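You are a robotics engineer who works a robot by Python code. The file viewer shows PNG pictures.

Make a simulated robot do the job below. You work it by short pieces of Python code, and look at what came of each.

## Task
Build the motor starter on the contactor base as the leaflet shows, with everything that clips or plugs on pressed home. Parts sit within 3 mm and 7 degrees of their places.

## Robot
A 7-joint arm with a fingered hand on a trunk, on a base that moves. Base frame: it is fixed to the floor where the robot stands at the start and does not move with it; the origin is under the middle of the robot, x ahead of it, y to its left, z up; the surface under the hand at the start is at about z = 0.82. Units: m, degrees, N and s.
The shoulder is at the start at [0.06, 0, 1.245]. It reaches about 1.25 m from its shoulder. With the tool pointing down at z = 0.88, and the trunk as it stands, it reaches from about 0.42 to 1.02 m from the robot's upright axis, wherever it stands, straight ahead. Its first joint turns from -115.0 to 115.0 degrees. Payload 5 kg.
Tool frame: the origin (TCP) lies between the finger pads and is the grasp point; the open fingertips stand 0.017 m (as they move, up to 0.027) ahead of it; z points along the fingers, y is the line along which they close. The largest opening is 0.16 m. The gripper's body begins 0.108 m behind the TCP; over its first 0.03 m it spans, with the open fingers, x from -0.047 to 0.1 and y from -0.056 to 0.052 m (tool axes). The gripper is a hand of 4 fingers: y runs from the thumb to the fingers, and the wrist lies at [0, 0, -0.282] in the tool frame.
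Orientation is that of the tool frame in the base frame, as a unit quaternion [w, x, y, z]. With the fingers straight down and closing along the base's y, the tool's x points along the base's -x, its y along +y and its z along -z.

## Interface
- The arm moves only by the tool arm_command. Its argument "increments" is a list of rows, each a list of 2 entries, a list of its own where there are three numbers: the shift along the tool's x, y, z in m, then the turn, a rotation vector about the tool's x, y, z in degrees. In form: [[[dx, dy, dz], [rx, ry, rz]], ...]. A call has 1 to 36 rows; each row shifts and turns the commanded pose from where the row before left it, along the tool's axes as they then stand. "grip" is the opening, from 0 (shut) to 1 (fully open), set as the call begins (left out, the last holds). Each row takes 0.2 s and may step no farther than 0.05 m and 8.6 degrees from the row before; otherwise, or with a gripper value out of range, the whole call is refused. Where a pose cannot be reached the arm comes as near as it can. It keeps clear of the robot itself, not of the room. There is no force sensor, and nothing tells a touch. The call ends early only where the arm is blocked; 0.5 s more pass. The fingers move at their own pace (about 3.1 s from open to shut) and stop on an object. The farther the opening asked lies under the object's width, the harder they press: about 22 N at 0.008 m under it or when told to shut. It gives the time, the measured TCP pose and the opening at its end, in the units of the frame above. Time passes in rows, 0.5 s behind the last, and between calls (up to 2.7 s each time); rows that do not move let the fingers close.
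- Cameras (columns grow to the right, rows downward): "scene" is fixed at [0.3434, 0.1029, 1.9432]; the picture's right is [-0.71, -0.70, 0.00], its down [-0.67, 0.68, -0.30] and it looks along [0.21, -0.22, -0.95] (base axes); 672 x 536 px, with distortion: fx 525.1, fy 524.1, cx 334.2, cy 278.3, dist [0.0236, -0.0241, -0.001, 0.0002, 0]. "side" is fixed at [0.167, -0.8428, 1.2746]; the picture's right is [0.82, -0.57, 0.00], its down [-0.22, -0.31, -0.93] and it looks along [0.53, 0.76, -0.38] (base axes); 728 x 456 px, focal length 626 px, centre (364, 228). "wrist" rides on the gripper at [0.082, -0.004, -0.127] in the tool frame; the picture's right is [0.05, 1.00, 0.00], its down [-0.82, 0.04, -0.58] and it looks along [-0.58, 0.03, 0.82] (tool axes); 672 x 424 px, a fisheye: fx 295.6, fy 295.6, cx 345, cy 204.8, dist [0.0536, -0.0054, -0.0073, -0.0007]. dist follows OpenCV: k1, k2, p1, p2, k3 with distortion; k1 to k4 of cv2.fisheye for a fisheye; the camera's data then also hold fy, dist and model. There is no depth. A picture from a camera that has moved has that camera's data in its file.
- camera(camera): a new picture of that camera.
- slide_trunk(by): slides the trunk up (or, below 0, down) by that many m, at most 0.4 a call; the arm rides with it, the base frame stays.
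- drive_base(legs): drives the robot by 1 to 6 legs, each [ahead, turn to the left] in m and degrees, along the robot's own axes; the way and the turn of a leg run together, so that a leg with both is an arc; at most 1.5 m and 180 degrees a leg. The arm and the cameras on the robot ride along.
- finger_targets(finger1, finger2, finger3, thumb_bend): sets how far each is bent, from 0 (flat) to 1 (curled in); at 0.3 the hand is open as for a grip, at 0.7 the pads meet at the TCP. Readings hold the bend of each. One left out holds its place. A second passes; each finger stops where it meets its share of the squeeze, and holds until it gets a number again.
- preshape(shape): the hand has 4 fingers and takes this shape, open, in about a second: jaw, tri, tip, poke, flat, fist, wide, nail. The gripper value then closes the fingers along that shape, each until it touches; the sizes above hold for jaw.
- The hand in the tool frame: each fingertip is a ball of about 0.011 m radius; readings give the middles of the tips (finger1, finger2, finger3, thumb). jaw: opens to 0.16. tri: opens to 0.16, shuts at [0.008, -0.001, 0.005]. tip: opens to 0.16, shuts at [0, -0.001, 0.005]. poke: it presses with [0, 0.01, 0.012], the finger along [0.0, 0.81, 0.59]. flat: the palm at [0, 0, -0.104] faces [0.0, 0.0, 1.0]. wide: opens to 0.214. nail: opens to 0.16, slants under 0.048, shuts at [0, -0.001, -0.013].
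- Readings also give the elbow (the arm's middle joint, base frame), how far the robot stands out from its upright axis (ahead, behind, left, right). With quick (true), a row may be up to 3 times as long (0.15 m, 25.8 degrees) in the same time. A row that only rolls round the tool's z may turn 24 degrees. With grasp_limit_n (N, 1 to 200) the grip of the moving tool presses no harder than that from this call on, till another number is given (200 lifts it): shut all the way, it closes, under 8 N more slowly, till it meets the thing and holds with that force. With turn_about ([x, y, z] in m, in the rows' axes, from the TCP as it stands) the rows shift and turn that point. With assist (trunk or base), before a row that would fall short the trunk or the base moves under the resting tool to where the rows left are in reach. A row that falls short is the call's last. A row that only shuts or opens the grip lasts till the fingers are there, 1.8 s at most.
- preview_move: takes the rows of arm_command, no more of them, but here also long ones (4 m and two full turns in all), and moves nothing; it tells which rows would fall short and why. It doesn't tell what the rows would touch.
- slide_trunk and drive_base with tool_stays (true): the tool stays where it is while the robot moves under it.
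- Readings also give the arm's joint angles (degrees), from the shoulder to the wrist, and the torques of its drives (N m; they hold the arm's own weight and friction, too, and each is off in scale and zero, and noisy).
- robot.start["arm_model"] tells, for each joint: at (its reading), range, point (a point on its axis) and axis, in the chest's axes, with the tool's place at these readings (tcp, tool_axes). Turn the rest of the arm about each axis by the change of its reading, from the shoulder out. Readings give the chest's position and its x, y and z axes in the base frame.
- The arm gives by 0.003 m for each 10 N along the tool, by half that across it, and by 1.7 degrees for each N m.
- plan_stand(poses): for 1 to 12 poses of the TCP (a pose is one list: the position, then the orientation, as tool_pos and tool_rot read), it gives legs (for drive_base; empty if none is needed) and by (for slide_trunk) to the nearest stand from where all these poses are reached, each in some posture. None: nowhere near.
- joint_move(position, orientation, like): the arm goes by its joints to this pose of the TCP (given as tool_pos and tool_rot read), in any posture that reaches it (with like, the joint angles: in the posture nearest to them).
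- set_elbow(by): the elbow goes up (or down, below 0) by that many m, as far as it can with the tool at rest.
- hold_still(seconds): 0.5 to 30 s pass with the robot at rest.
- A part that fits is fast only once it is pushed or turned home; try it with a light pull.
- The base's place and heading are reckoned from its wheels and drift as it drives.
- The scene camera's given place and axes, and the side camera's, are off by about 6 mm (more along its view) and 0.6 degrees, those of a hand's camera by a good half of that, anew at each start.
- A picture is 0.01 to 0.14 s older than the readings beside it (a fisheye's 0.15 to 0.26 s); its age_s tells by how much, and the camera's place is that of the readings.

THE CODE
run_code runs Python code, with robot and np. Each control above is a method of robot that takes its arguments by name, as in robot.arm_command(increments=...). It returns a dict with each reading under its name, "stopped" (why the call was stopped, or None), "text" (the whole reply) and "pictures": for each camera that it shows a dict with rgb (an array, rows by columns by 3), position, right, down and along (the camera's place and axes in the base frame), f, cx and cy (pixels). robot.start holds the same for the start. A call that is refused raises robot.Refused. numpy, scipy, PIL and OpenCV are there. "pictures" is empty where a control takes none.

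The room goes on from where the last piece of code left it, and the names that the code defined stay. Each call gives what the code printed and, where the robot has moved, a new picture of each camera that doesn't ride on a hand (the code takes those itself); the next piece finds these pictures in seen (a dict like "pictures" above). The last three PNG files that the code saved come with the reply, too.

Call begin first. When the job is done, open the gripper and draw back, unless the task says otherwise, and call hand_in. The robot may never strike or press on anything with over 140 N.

Request:
begin()

```text
The code runs in /workdir/runs/start0.
t: 0.0
tool_pos: [0.6335, -0.2193, 1.1051]
tool_rot: [0.0, 0.0, 1.0, 0.0]
gripper_width: 0.1599
shape: jaw
bend: [0.3, 0.3, 0.3, 0.3]
fingertips: [[0.0301, 0.0897, 0.0072], [0.0003, 0.0896, 0.0074], [-0.031, 0.0895, 0.0066], [0.0003, -0.0919, 0.0045]]
joint angles: [39.6, 27.2, 23.5, 108.6, -14.4, 47.0, -98.6]
joint torques: [1.26, -43.21, 6.29, -10.7, 0.2, 0.21, 0.01]
elbow: [0.2734, -0.1524, 1.672]
trunk travel left (down, up): [-0.6, 0.39]
robot x, y, heading: [0.0023, -0.0021, -0.2]
stands out: [0.694, 0.31, 0.35, 0.35]
chest position: [-0.0006, 0.0008, 1.2442]
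chest axes: [[1.0, 0.0, -0.0001], [0.0, 1.0, 0.0], [0.0001, 0.0, 1.0]]
at 0 s; pictures: scene, side
```

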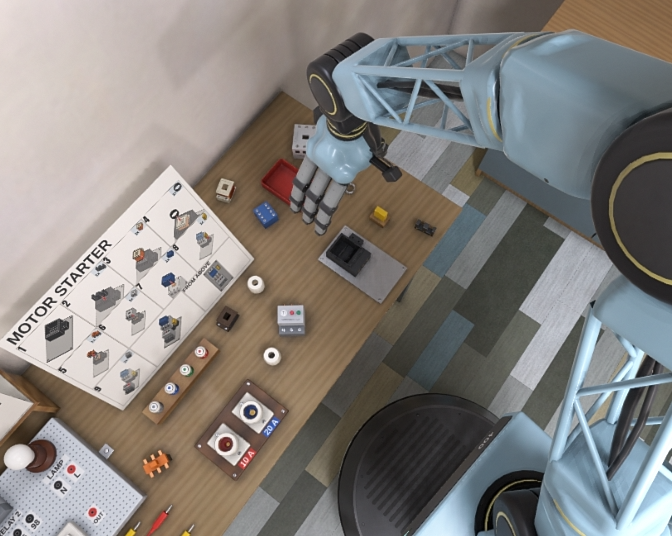

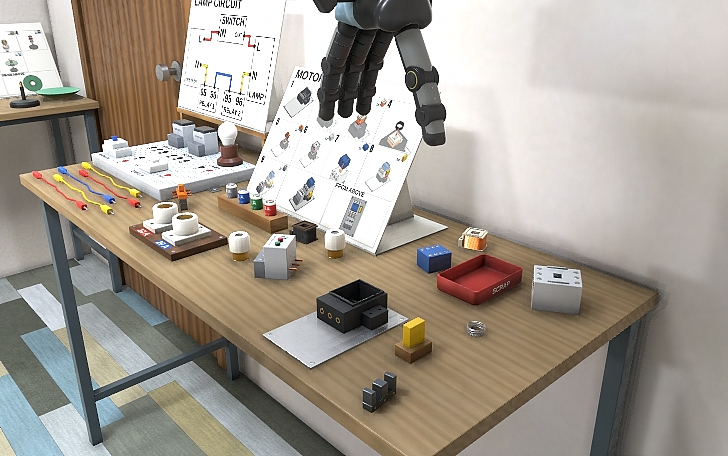

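```python
import cv2, os
from PIL import Image
print(robot.start.keys())
for k,v in robot.start.items():
    if k!='pictures': print(k, v)
for c,p in robot.start['pictures'].items():
    print(c, {k:v for k,v in p.items() if k!='rgb'})
r=robot.camera(camera='wrist')
print({k:v for k,v in r['pictures']['wrist'].items() if k!='rgb'})
print(r['text'])
Image.fromarray(r['pictures']['wrist']['rgb']).save('w0.png')
sc=robot.start['pictures']['scene']['rgb']
im=Image.fromarray(sc).crop((0,150,270,420)).resize((1080,1080),Image.LANCZOS).rotate(-45,resample=Image.BICUBIC,expand=True); im.save('leaf.png')
```

```text
dict_keys(['stopped', 'text', 't', 'tool_pos', 'tool_rot', 'gripper_width', 'shape', 'bend', 'fingertips', 'joint angles', 'joint torques', 'elbow', 'trunk travel left (down, up)', 'robot x, y, heading', 'stands out', 'chest position', 'chest axes', 'pictures', 'arm_model'])
stopped None
text t: 0.0
tool_pos: [0.6335, -0.2193, 1.1051]
tool_rot: [0.0, 0.0, 1.0, 0.0]
gripper_width: 0.1599
shape: jaw
bend: [0.3, 0.3, 0.3, 0.3]
fingertips: [[0.0301, 0.0897, 0.0072], [0.0003, 0.0896, 0.0074], [-0.031, 0.0895, 0.0066], [0.0003, -0.0919, 0.0045]]
joint angles: [39.6, 27.2, 23.5, 108.6, -14.4, 47.0, -98.6]
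joint torques: [1.26, -43.21, 6.29, -10.7, 0.2, 0.21, 0.01]
elbow: [0.2734, -0.1524, 1.672]
trunk travel left (down, up): [-0.6, 0.39]
robot x, y, heading: [0.0023, -0.0021, -0.2]
stands out: [0.694, 0.31, 0.35, 0.35]
chest position: [-0.0006, 0.0008, 1.2442]
chest axes: [[1.0, 0.0, -0.0001], [0.0, 1.0, 0.0], [0.0001, 0.0, 1.0]]
t 0.0
tool_pos [0.6335, -0.2193, 1.1051]
tool_rot [0.0, 0.0, 1.0, 0.0]
gripper_width 0.1599
shape jaw
bend [0.3, 0.3, 0.3, 0.3]
fingertips [[0.0301, 0.0897, 0.0072], [0.0003, 0.0896, 0.0074], [-0.031, 0.0895, 0.0066], [0.0003, -0.0919, 0.0045]]
joint angles [39.6, 27.2, 23.5, 108.6, -14.4, 47.0, -98.6]
joint torques [1.26, -43.21, 6.29, -10.7, 0.2, 0.21, 0.01]
elbow [0.2734, -0.1524, 1.672]
trunk travel left (down, up) [-0.6, 0.39]
robot x, y, heading [0.0023, -0.0021, -0.2]
stands out [0.694, 0.31, 0.35, 0.35]
chest position [-0.0006, 0.0008, 1.2442]
chest axes [[1.0, 0.0, -0.0001], [0.0, 1.0, 0.0], [0.0001, 0.0, 1.0]]
arm_model {'at': [39.61, 27.24, 23.47, 108.64, -14.36, 46.98, -98.59], 'range': [[-112.0, 112.0], [-18.0, 155.0], [-147.0, 147.0], [2.0, 147.0], [-164.0, 164.0], [-115.0, 115.0], [-172.0, 172.0]], 'point': [[0.0599, 0.0, -0.0999], [0.0599, 0.0, 0.0001], [0.1127, -0.0437, 0.1332], [0.2741, -0.1548, 0.4258], [0.4073, -0.1857, 0.3558], [0.634, -0.2197, 0.1422], [0.634, -0.2197, 0.0722]], 'axis': [[0.0001, 0.0, -1.0], [0.6375, 0.7705, 0.0], [0.3526, -0.2918, 0.8891], [0.3119, 0.9325, 0.1823], [0.7233, -0.1086, -0.6819], [0.1493, 0.9888, 0.0009], [0.0005, 0.0008, -1.0]], 'slides': [False, False, False, False, False, False, False], 'tcp': [0.6341, -0.2195, -0.1396], 'tool_axes': [[-1.0, 0.0, -0.0005], [0.0, 1.0, 0.0008], [0.0005, 0.0008, -1.0]]}
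scene {'position': array([0.3434, 0.1029, 1.9432]), 'right': array([-0.714 , -0.7001,  0.    ]), 'down': array([-0.6668,  0.68  , -0.3049]), 'along': array([ 0.2134, -0.2177, -0.9524]), 'f': 525.1, 'cx': 334.2, 'cy': 278.3, 'fy': 524.1, 'dist': array([ 0.0236, -0.0241, -0.001 ,  0.0002,  0.    ]), 'model': 'radial', 'age_s': 0.048}
wrist {'position': array([ 0.5526, -0.2232,  1.233 ]), 'right': array([-0.0522,  0.9987,  0.0018]), 'down': array([0.8152, 0.0416, 0.5777]), 'along': array([ 0.5768,  0.0316, -0.8162]), 'f': 295.6, 'cx': 345.0, 'cy': 204.8, 'fy': 295.6, 'dist': array([ 0.0536, -0.0054, -0.0073, -0.0007]), 'model': 'fisheye', 'age_s': 0.239}
side {'position': array([ 0.167 , -0.8428,  1.2746]), 'right': array([ 0.8201, -0.5722,  0.    ]), 'down': array([-0.2159, -0.3095, -0.9261]), 'along': array([ 0.5299,  0.7595, -0.3773]), 'f': 626.4, 'cx': 364.0, 'cy': 228.0, 'age_s': 0.053}
{'position': array([ 0.5526, -0.2232,  1.233 ]), 'right': array([-0.0522,  0.9987,  0.0018]), 'down': array([0.8152, 0.0416, 0.5777]), 'along': array([ 0.5768,  0.0316, -0.8162]), 'f': 295.6, 'cx': 345.0, 'cy': 204.8, 'fy': 295.6, 'dist': array([ 0.0536, -0.0054, -0.0073, -0.0007]), 'model': 'fisheye', 'age_s': 0.239}
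taken
at 0 s; pictures: w0.png, leaf.png
```

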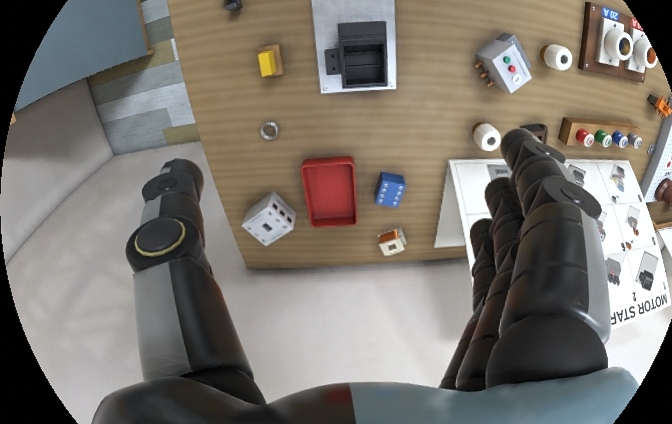

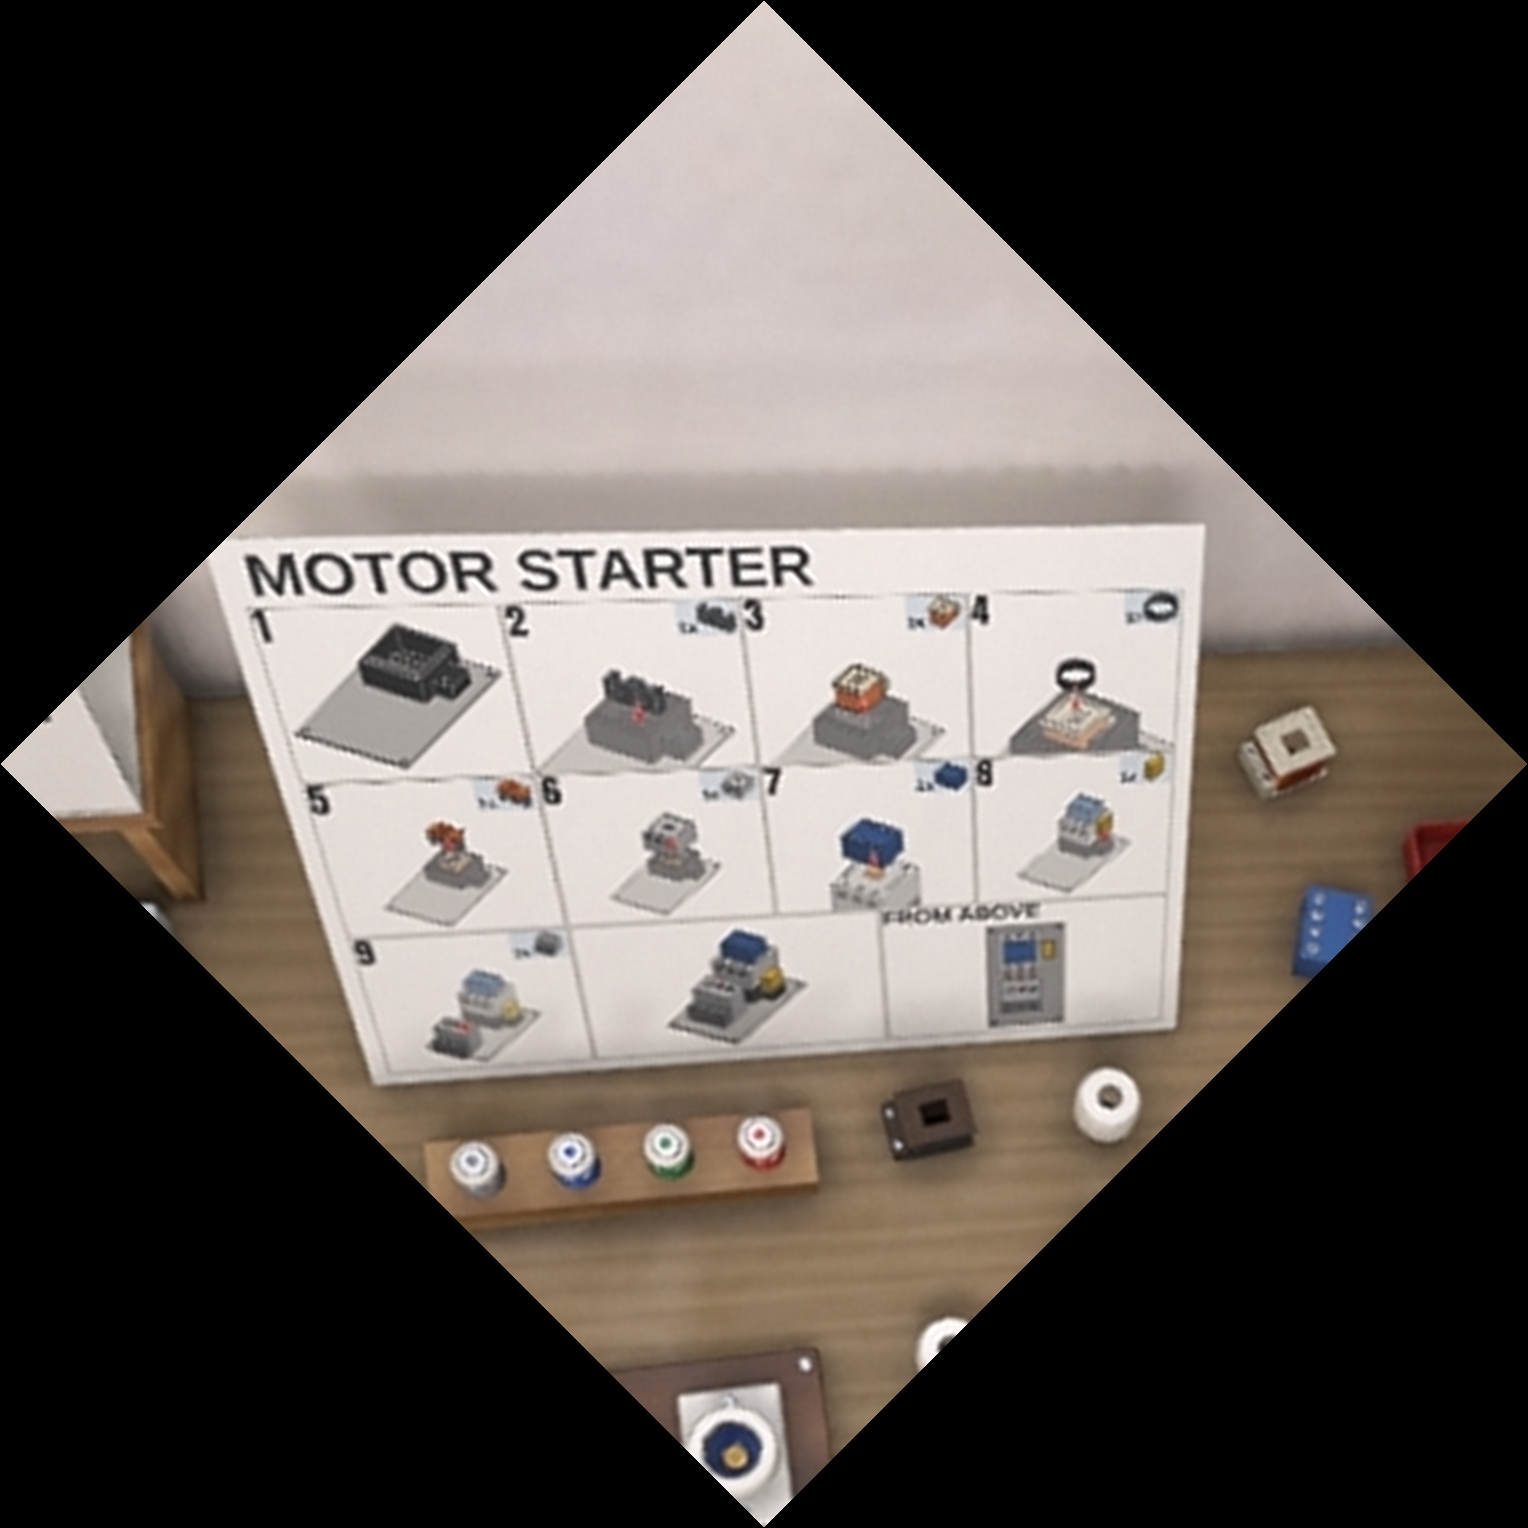

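```python
from scipy.spatial.transform import Rotation as Rot
import time, pickle
np.set_printoptions(precision=4,suppress=True,linewidth=160)
def q2R(q): return Rot.from_quat([q[1],q[2],q[3],q[0]]).as_matrix()
def R2q(R):
    q=Rot.from_matrix(R).as_quat(); return [float(q[3]),float(q[0]),float(q[1]),float(q[2])]
def camR(p):
    M=np.stack([p['right'],p['down'],p['along']],1); U,_,V=np.linalg.svd(M); return U@V
def Kof(p): return np.array([[p['f'],0,p['cx']],[0,p.get('fy',p['f']),p['cy']],[0,0,1.]])
def projc(p,Xc):
    Xc=np.atleast_2d(Xc); m=p.get('model')
    if m=='fisheye':
        r=np.hypot(Xc[:,0],Xc[:,1])+1e-12; th=np.arctan2(r,Xc[:,2]); k=p['dist']
        td=th*(1+k[0]*th**2+k[1]*th**4+k[2]*th**6+k[3]*th**8)
        x=Xc[:,0]/r*td; y=Xc[:,1]/r*td
    else:
        x=Xc[:,0]/Xc[:,2]; y=Xc[:,1]/Xc[:,2]
        if m=='radial':
            k1,k2,p1,p2,k3=p['dist']; r2=x*x+y*y; f=1+k1*r2+k2*r2*r2+k3*r2**3
            x,y=x*f+2*p1*x*y+p2*(r2+2*x*x), y*f+p1*(r2+2*y*y)+2*p2*x*y
    return np.stack([x*p['f']+p['cx'],y*p.get('fy',p['f'])+p['cy']],1)
def proj(p,X):
    X=np.atleast_2d(np.array(X,float)); return projc(p,(X-p['position'])@camR(p))
def ray(p,uv):
    uv=np.atleast_2d(np.array(uv,float)); m=p.get('model')
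    x=(uv[:,0]-p['cx'])/p['f']; y=(uv[:,1]-p['cy'])/p.get('fy',p['f'])
    if m=='fisheye':
        td=np.hypot(x,y)+1e-12; th=td.copy(); k=p['dist']
        for i in range(20): th=td/(1+k[0]*th**2+k[1]*th**4+k[2]*th**6+k[3]*th**8)
        d=np.stack([x/td*np.sin(th),y/td*np.sin(th),np.cos(th)],1)
    else:
        if m=='radial':
            u=cv2.undistortPoints(uv.reshape(-1,1,2),Kof(p),np.array(p['dist'])).reshape(-1,2); x,y=u[:,0],u[:,1]
        d=np.stack([x,y,np.ones_like(x)],1); d/=np.linalg.norm(d,axis=1)[:,None]
    return d@camR(p).T
def onz(p,uv,z):
    d=ray(p,uv); t=(z-p['position'][2])/d[:,2]; return p['position']+d*t[:,None]
def tri(obs):
    A=np.zeros((3,3));b=np.zeros(3)
    for p,uv in obs:
        d=ray(p,uv)[0]; M=np.eye(3)-np.outer(d,d); A+=M; b+=M@p['position']
    X=np.linalg.solve(A,b); return X,[np.round(proj(p,X)[0]-np.array(uv),1) for p,uv in obs]
S0=robot.start['pictures']; W0=r['pictures']['wrist']
for n,a,b in [('leaf TL',(0,345),(296,66)),('leaf BR',(254,259),(376,254)),('leaf BL',(124,410),(240,196)),('plate',(319,259),(407,318)),('plate2',(379,303),(263,335)),('spring',(351,188),(476,327)),('yellow',(380,212),(413,323)),('core',(425,227),(379,385)),('blue',(266,212),(433,250)),('coil',(226,188),(475,233)),('carrier',(157,463),(182,192)),('relay',(291,314),(280,241))]:
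    print(n,*tri([(S0['scene'],a),(S0['side'],b)]))
print(onz(S0['scene'],[(170,166)],1.07))
```

```text
leaf TL [0.8401 0.3726 1.0898] [array([0.7, 1.9]), array([ 1.4, -0.6])]
leaf BR [ 0.7481 -0.0551  0.8302] [array([0.8, 2.4]), array([ 3.1, -1.3])]
leaf BL [0.6902 0.3569 0.8303] [array([2.4, 5.1]), array([ 5.1, -1.6])]
plate [ 0.6835 -0.1836  0.7767] [array([-2.6, -8.5]), array([-12.8,   4.8])]
plate2 [ 0.4757 -0.1774  0.8285] [array([1.6, 3.1]), array([ 5.5, -1.8])]
spring [ 0.7134 -0.3327  0.8358] [array([0.6, 2.6]), array([ 4.2, -1.9])]
yellow [ 0.6134 -0.3213  0.8706] [array([0.9, 2.9]), array([ 5. , -2.2])]
core [ 0.5216 -0.3748  0.8476] [array([1.1, 2.7]), array([ 5.5, -2.2])]
blue [ 0.7991 -0.1454  0.859 ] [array([0.9, 3.3]), array([ 4.2, -2. ])]
coil [ 0.9122 -0.1243  0.8543] [array([0.6, 2.5]), array([ 3. , -1.6])]
carrier [0.5624 0.3668 0.8593] [array([1.3, 2.5]), array([ 2.7, -0.6])]
relay [ 0.5854 -0.0192  0.8815] [array([1.1, 2.5]), array([ 3.4, -1.2])]
[[ 0.9125 -0.0394  1.07  ]]
at 0 s; pictures: none, as the robot has not moved
```

```python
ST={'last':robot.start}
CMD={'p':np.array(robot.start['tool_pos']),'R':q2R(robot.start['tool_rot'])}
Rdown=q2R([0,0,1,0])
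def Rz(a): return Rot.from_euler('z',a,degrees=True).as_matrix()
def Ry(a): return Rot.from_euler('y',a,degrees=True).as_matrix()
def Rx(a): return Rot.from_euler('x',a,degrees=True).as_matrix()
def TR(yaw=0,pitch=0,roll=0): # pitch>0: fingers lean forward (away from camera side)
    return Rz(yaw)@Ry(-pitch)@Rx(roll)@Rdown
def pose():
    l=ST['last']; return np.array(l['tool_pos']),q2R(l['tool_rot'])
def sync():
    CMD['p'],CMD['R']=pose()
def rep(r,tag=''):
    p,R=pose(); e=Rot.from_matrix(R@CMD['R'].T).as_rotvec(degrees=True)
    print(tag,'t',r['t'],'pos',p,'err mm',np.round((p-CMD['p'])*1000,1),'rot err',np.round(e,2),'w',r['gripper_width'],'stop',r['stopped'])
def rows_to(p0,R0,p1,R1,step,astep):
    rv=Rot.from_matrix(R0.T@R1).as_rotvec()
    n=int(max(1,np.ceil(np.linalg.norm(p1-p0)/step-1e-6),np.ceil(np.degrees(np.linalg.norm(rv))/astep-1e-6)))
    rows=[];R=R0.copy(); dR=Rot.from_rotvec(rv/n).as_matrix()
    for i in range(n):
        rows.append([[float(x) for x in R.T@((p1-p0)/n)],[float(x) for x in np.degrees(rv/n)]]); R=R@dR
    return rows
def goto(p=None,R=None,step=0.03,astep=6,quiet=False,**kw):
    p=CMD['p'].copy() if p is None else np.array(p,float); R=CMD['R'] if R is None else R
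    rows=rows_to(CMD['p'],CMD['R'],p,R,step,astep)
    for i in range(0,len(rows),36):
        r=robot.arm_command(increments=rows[i:i+36],**kw); ST['last']=r
        if r['stopped']: print('STOPPED',r['text']); break
    CMD['p'],CMD['R']=p,R
    if not quiet: rep(r)
    if r['stopped']: sync(); raise RuntimeError('stopped')
    return r
def prev(p,R):
    rv=Rot.from_matrix(CMD['R'].T@R).as_rotvec(degrees=True)
    r=robot.preview_move(increments=rows_to(CMD['p'],CMD['R'],np.array(p,float),R,0.05,8)[:36]); print(r['text'])
PICS={}
def shot(name,cam='wrist',save=True,scale=1):
    r=robot.camera(camera=cam); p=r['pictures'][cam]; p['tool']=pose(); p['tips']=np.array(ST['last']['fingertips']); PICS[name]=p
    if save:
        im=Image.fromarray(p['rgb'])
        if scale!=1: im=im.resize((int(im.width*scale),int(im.height*scale)),Image.LANCZOS)
        im.save(name+'.png')
    return p
def rectify(p,origin,ex,ey,w,h,res):
    # picture of the plane origin+u*ex+v*ey, centred; ex to the right, ey downward
    nu,nv=int(w/res),int(h/res)
    u,v=np.meshgrid((np.arange(nu)-nu/2)*res,(np.arange(nv)-nv/2)*res)
    X=np.array(origin)+u.reshape(-1,1)*np.array(ex)+v.reshape(-1,1)*np.array(ey)
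    m=proj(p,X).astype(np.float32).reshape(nv,nu,2)
    return cv2.remap(p['rgb'],m[...,0],m[...,1],cv2.INTER_CUBIC)
def sv(a,name): Image.fromarray(a).save(name+'.png')
BL=np.array([0.6902,0.3569,0.8303]);BR=np.array([0.7481,-0.0551,0.8302]);TL=np.array([0.8401,0.3726,1.0898])
lex=(BR-BL)/np.linalg.norm(BR-BL); ley=(BL-TL); ley-=lex*(ley@lex); LH=np.linalg.norm(ley); ley/=LH; ln=np.cross(ley,lex); LW=np.linalg.norm(BR-BL)
print(lex,ley,ln,LW,LH)
def leafpt(u,v): return BL+lex*u*LW-ley*(1-v)*LH
goto([0.62,-0.2,1.14],TR(0,0))
goto(leafpt(0.5,0.45)+ln*0.15+[0,0,0.02],TR(8,25))
p=shot('L0',scale=2)
sv(rectify(p,leafpt(.5,.5),lex,ley,0.46,0.34,0.0003),'L0r')
print(ST['last']['text'])
```

```text
[ 0.1392 -0.9903 -0.0002] [-0.4972 -0.0697 -0.8649] [-0.8564 -0.1205  0.502 ] 0.41604857889434016 0.30004861644444425
 t 0.9 pos [ 0.6211 -0.2001  1.1397] err mm [ 1.1 -0.1 -0.3] rot err [-0.11 -0.11  0.  ] w 0.1599 stop None
 t 3.8 pos [0.6746 0.1435 1.0704] err mm [ 1.9 -0.8  2.1] rot err [ 0.16 -0.11 -0.21] w 0.1599 stop None
t: 3.8
tool_pos: [0.6746, 0.1435, 1.0704]
tool_rot: [0.217, -0.066, 0.974, 0.016]
gripper_width: 0.1599
shape: jaw
bend: [0.3, 0.3, 0.3, 0.3]
fingertips: [[0.0304, 0.0901, 0.0054], [0.0008, 0.0902, 0.0069], [-0.0305, 0.0897, 0.0065], [0.0003, -0.0919, 0.0045]]
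joint angles: [-5.4, 22.5, 10.3, 125.3, -41.1, 9.9, -44.4]
joint torques: [1.07, -38.96, 3.32, -9.26, 0.08, -0.52, 0.03]
elbow: [0.2882, 0.0331, 1.6885]
joints allow a turn about the tool's z of: [320.0, -160.0]
trunk travel left (down, up): [-0.6, 0.39]
robot x, y, heading: [0.0023, -0.0021, -0.2]
stands out: [0.708, 0.31, 0.35, 0.35]
chest position: [-0.0007, 0.0009, 1.2437]
chest axes: [[1.0, -0.0001, 0.0], [0.0001, 1.0, 0.0], [0.0, 0.0, 1.0]]
at 4 s; pictures: scene, side, L0.png, L0r.png
```

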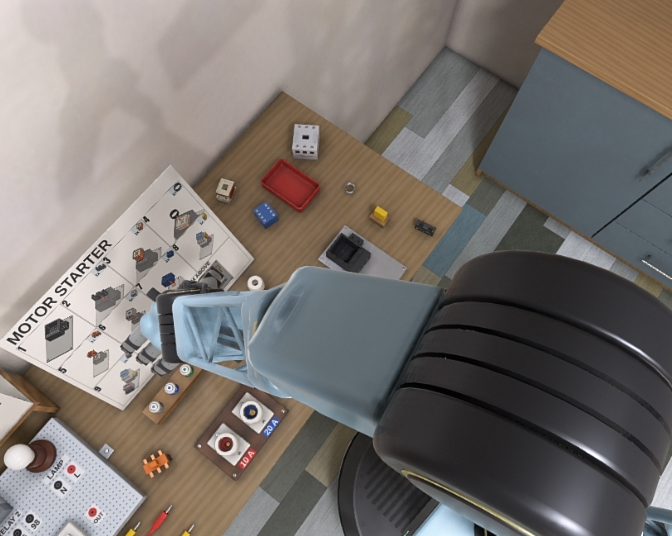

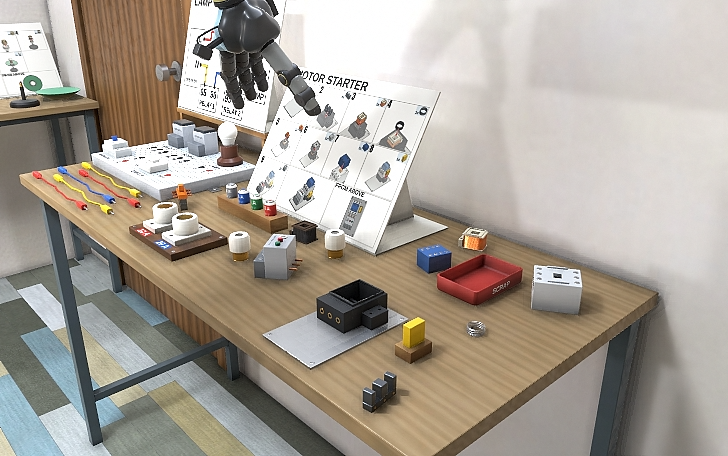

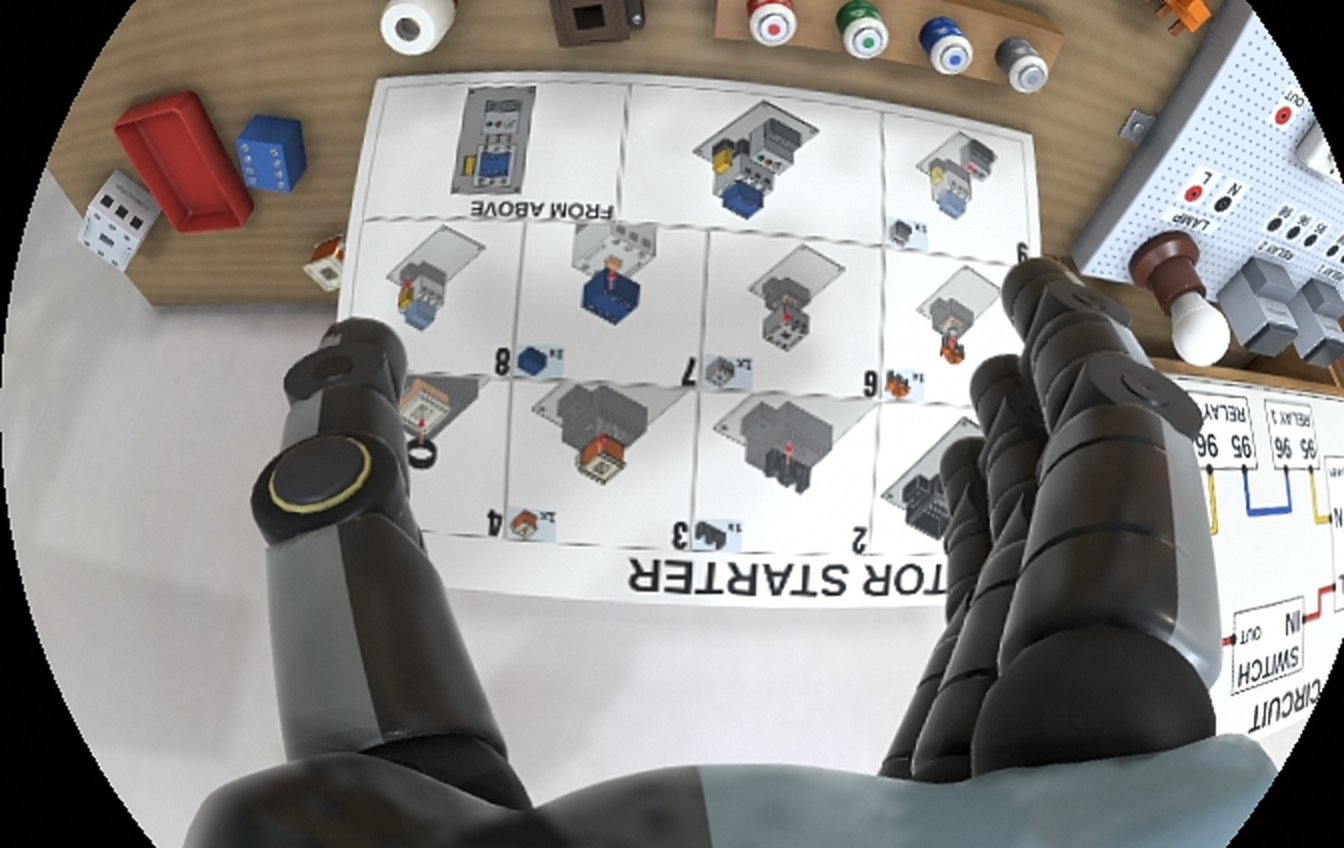

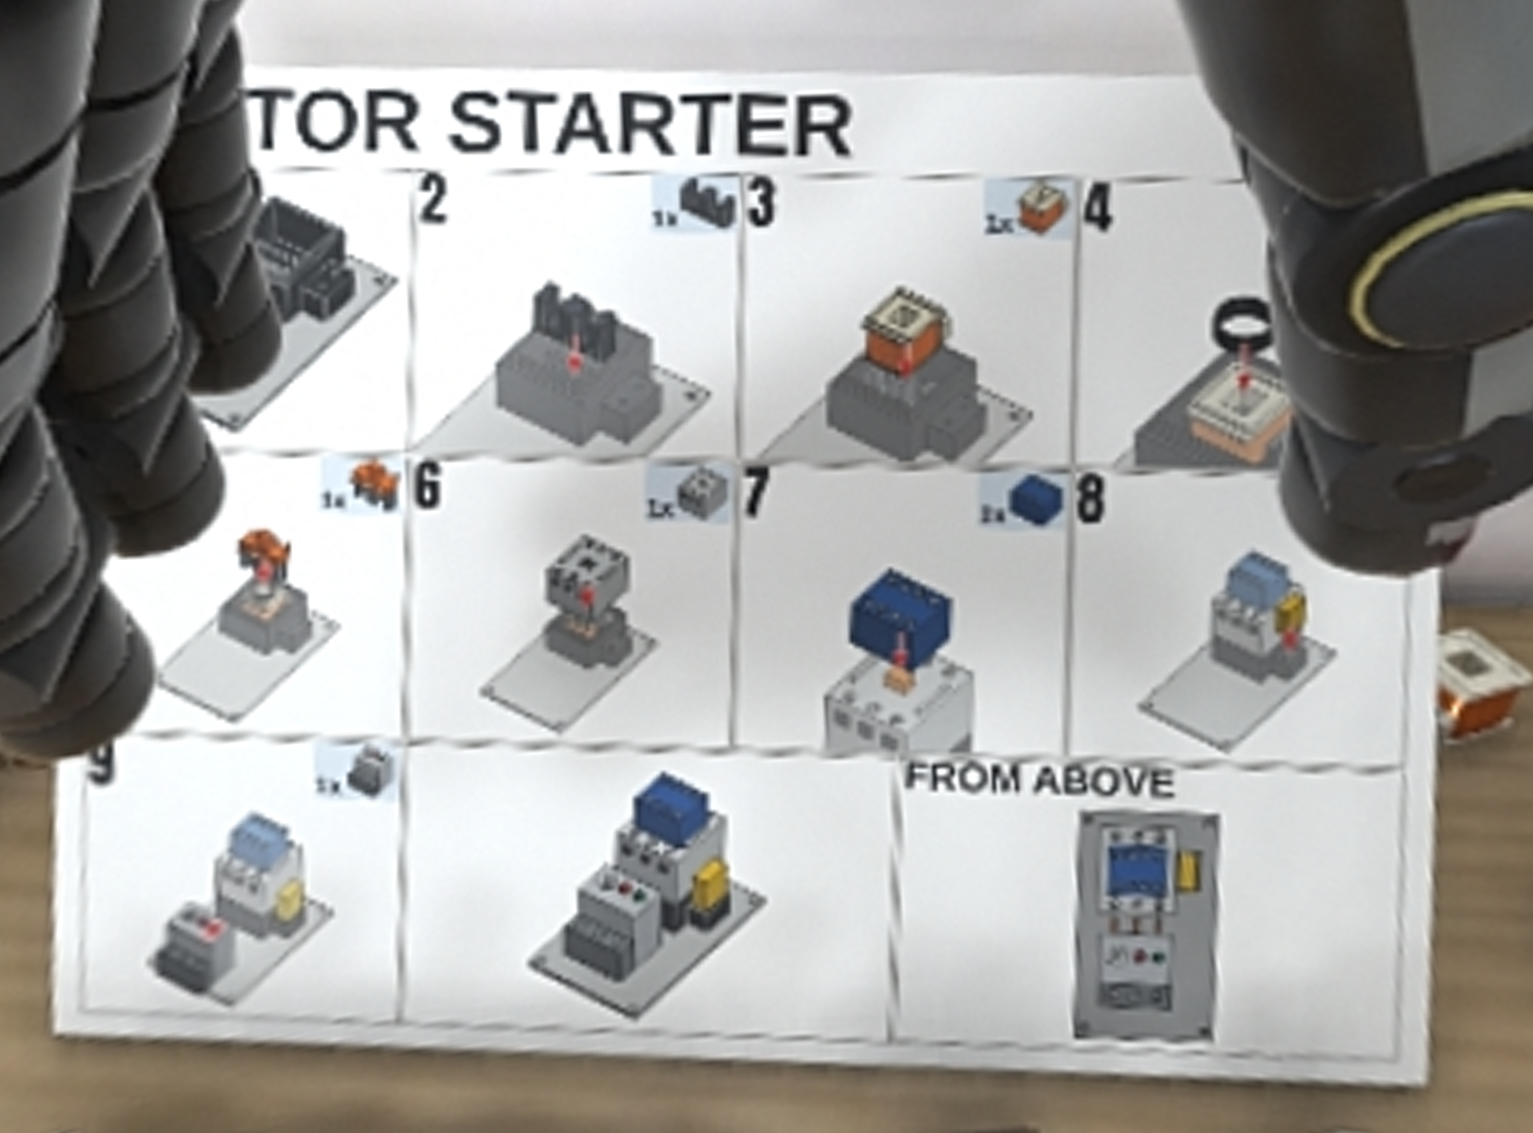

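```python
cells={'1':(0.13,0.24),'2':(0.38,0.24),'3':(0.62,0.24),'4':(0.86,0.24),'8':(0.86,0.54),'7':(0.62,0.54),'6':(0.38,0.54),'5':(0.13,0.54),'9':(0.14,0.82),'F':(0.45,0.82),'A':(0.8,0.82)}
ims={}
for k,(u,v) in cells.items():
    P=leafpt(u,min(v,0.62))+ln*0.065
    goto(P,TR(8,25),quiet=True); robot.hold_still(seconds=0.5)
    p=shot('L'+k,save=False)
    ims[k]=rectify(p,leafpt(u,v),lex,ley,0.12,0.10,0.0002)
goto(leafpt(0.8,0.5)+ln*0.16)
sv(np.vstack([np.hstack([ims['1'],ims['2']]),np.hstack([ims['3'],ims['4']])]),'La')
sv(np.vstack([np.hstack([ims['5'],ims['6']]),np.hstack([ims['7'],ims['8']])]),'Lb')
sv(np.vstack([np.hstack([ims['9'],ims['F']]),np.hstack([ims['A'],ims['A']*0])]),'Lc')
```

```text
t 24.9 pos [0.6767 0.018  1.0391] err mm [ 2.6 -0.5 -1.2] rot err [ 0.14 -0.11 -0.1 ] w 0.1599 stop None
at 25 s; pictures: scene, side, La.png, Lb.png, Lc.png
```

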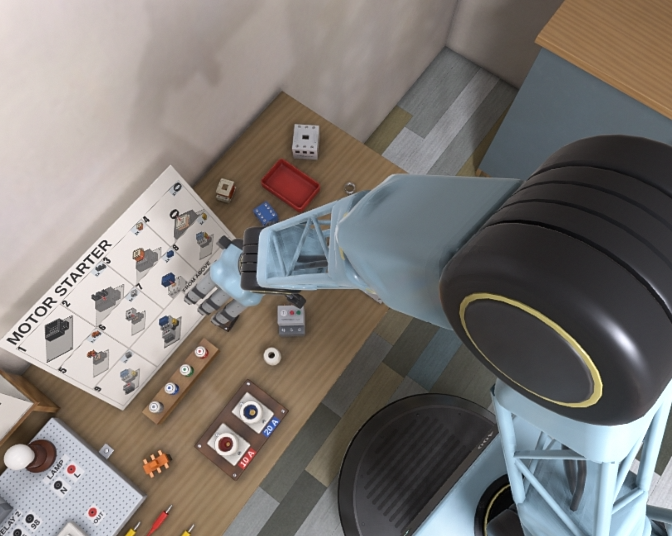

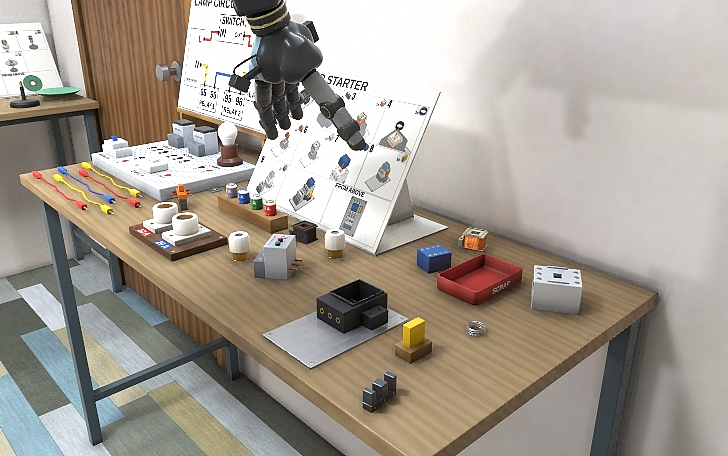

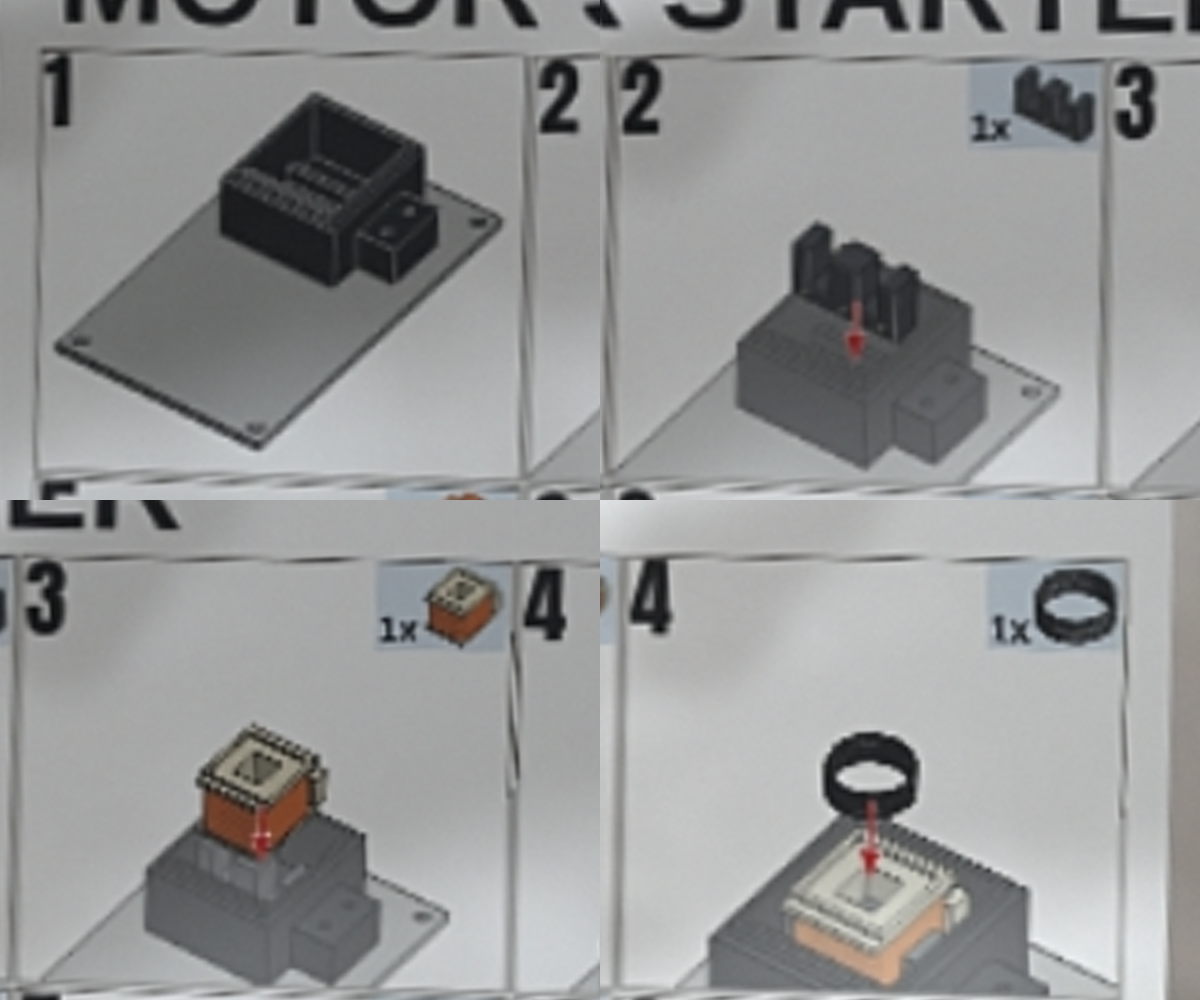

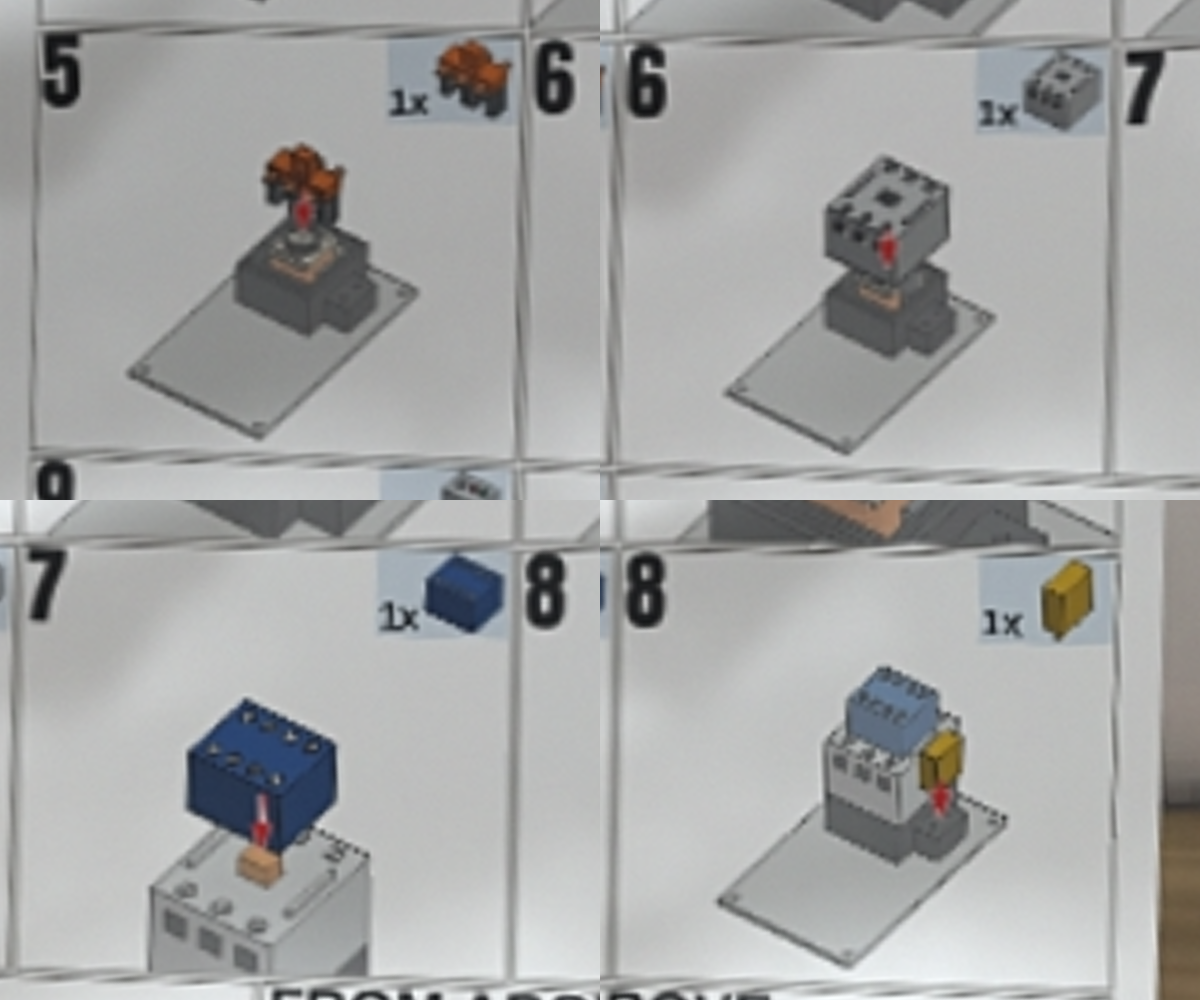

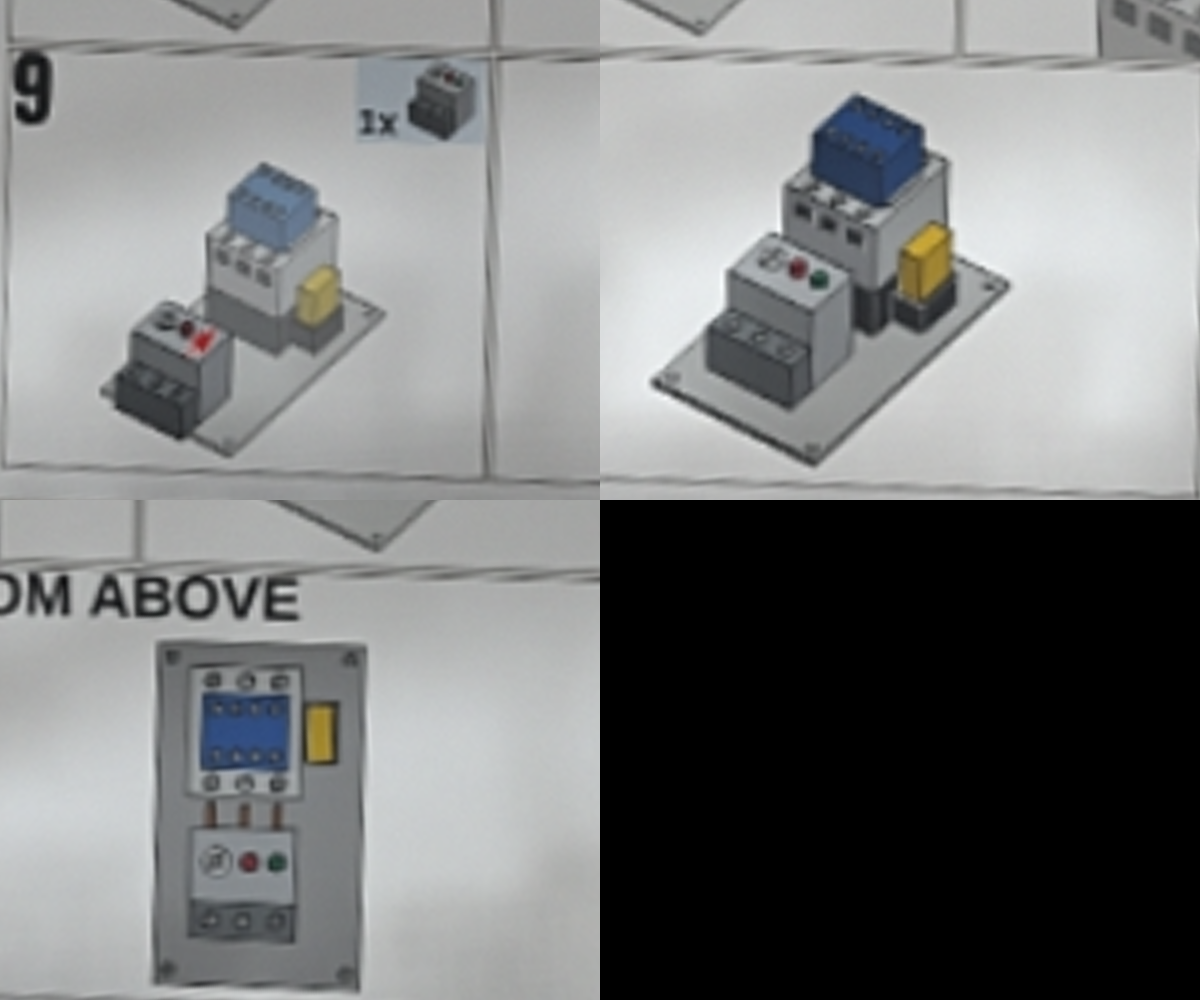

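```python
ZT=0.825
CAMT=np.array([0.082,-0.004,-0.127])
def look(P,yaw,pitch,dist,off=0):
    R=TR(yaw,pitch); ax=R@np.array([-0.58,0.03,0.82]); ax/=np.linalg.norm(ax)
    c=np.array(P)-ax*dist; return c-R@CAMT,R
def top(p,c,z,w=0.14,h=0.14,res=0.0002):
    # picture with +x up, +y to the left
    return rectify(p,[c[0],c[1],z],[0,-1,0],[-1,0,0],w,h,res)
def still(): 
    r=robot.hold_still(seconds=0.5); ST['last']=r; return r
goto([0.62,-0.1,1.04],TR(0,0))
P,R=look([0.60,-0.22,0.84],0,-25,0.26); print(P)
goto(P,R); still()
p=shot('B0',scale=2)
sv(top(p,[0.60,-0.25],ZT,0.36,0.3,0.0003),'B0r')
```

```text
t 26.5 pos [ 0.6208 -0.0993  1.0406] err mm [0.8 0.7 0.6] rot err [ 0.34 -0.34  0.  ] w 0.1599 stop None
[ 0.5743 -0.2238  0.946 ]
 t 28.9 pos [ 0.5749 -0.2235  0.9463] err mm [0.6 0.3 0.3] rot err [ 0.39 -0.04  0.15] w 0.1599 stop None
at 29 s; pictures: scene, side, B0.png, B0r.png
```

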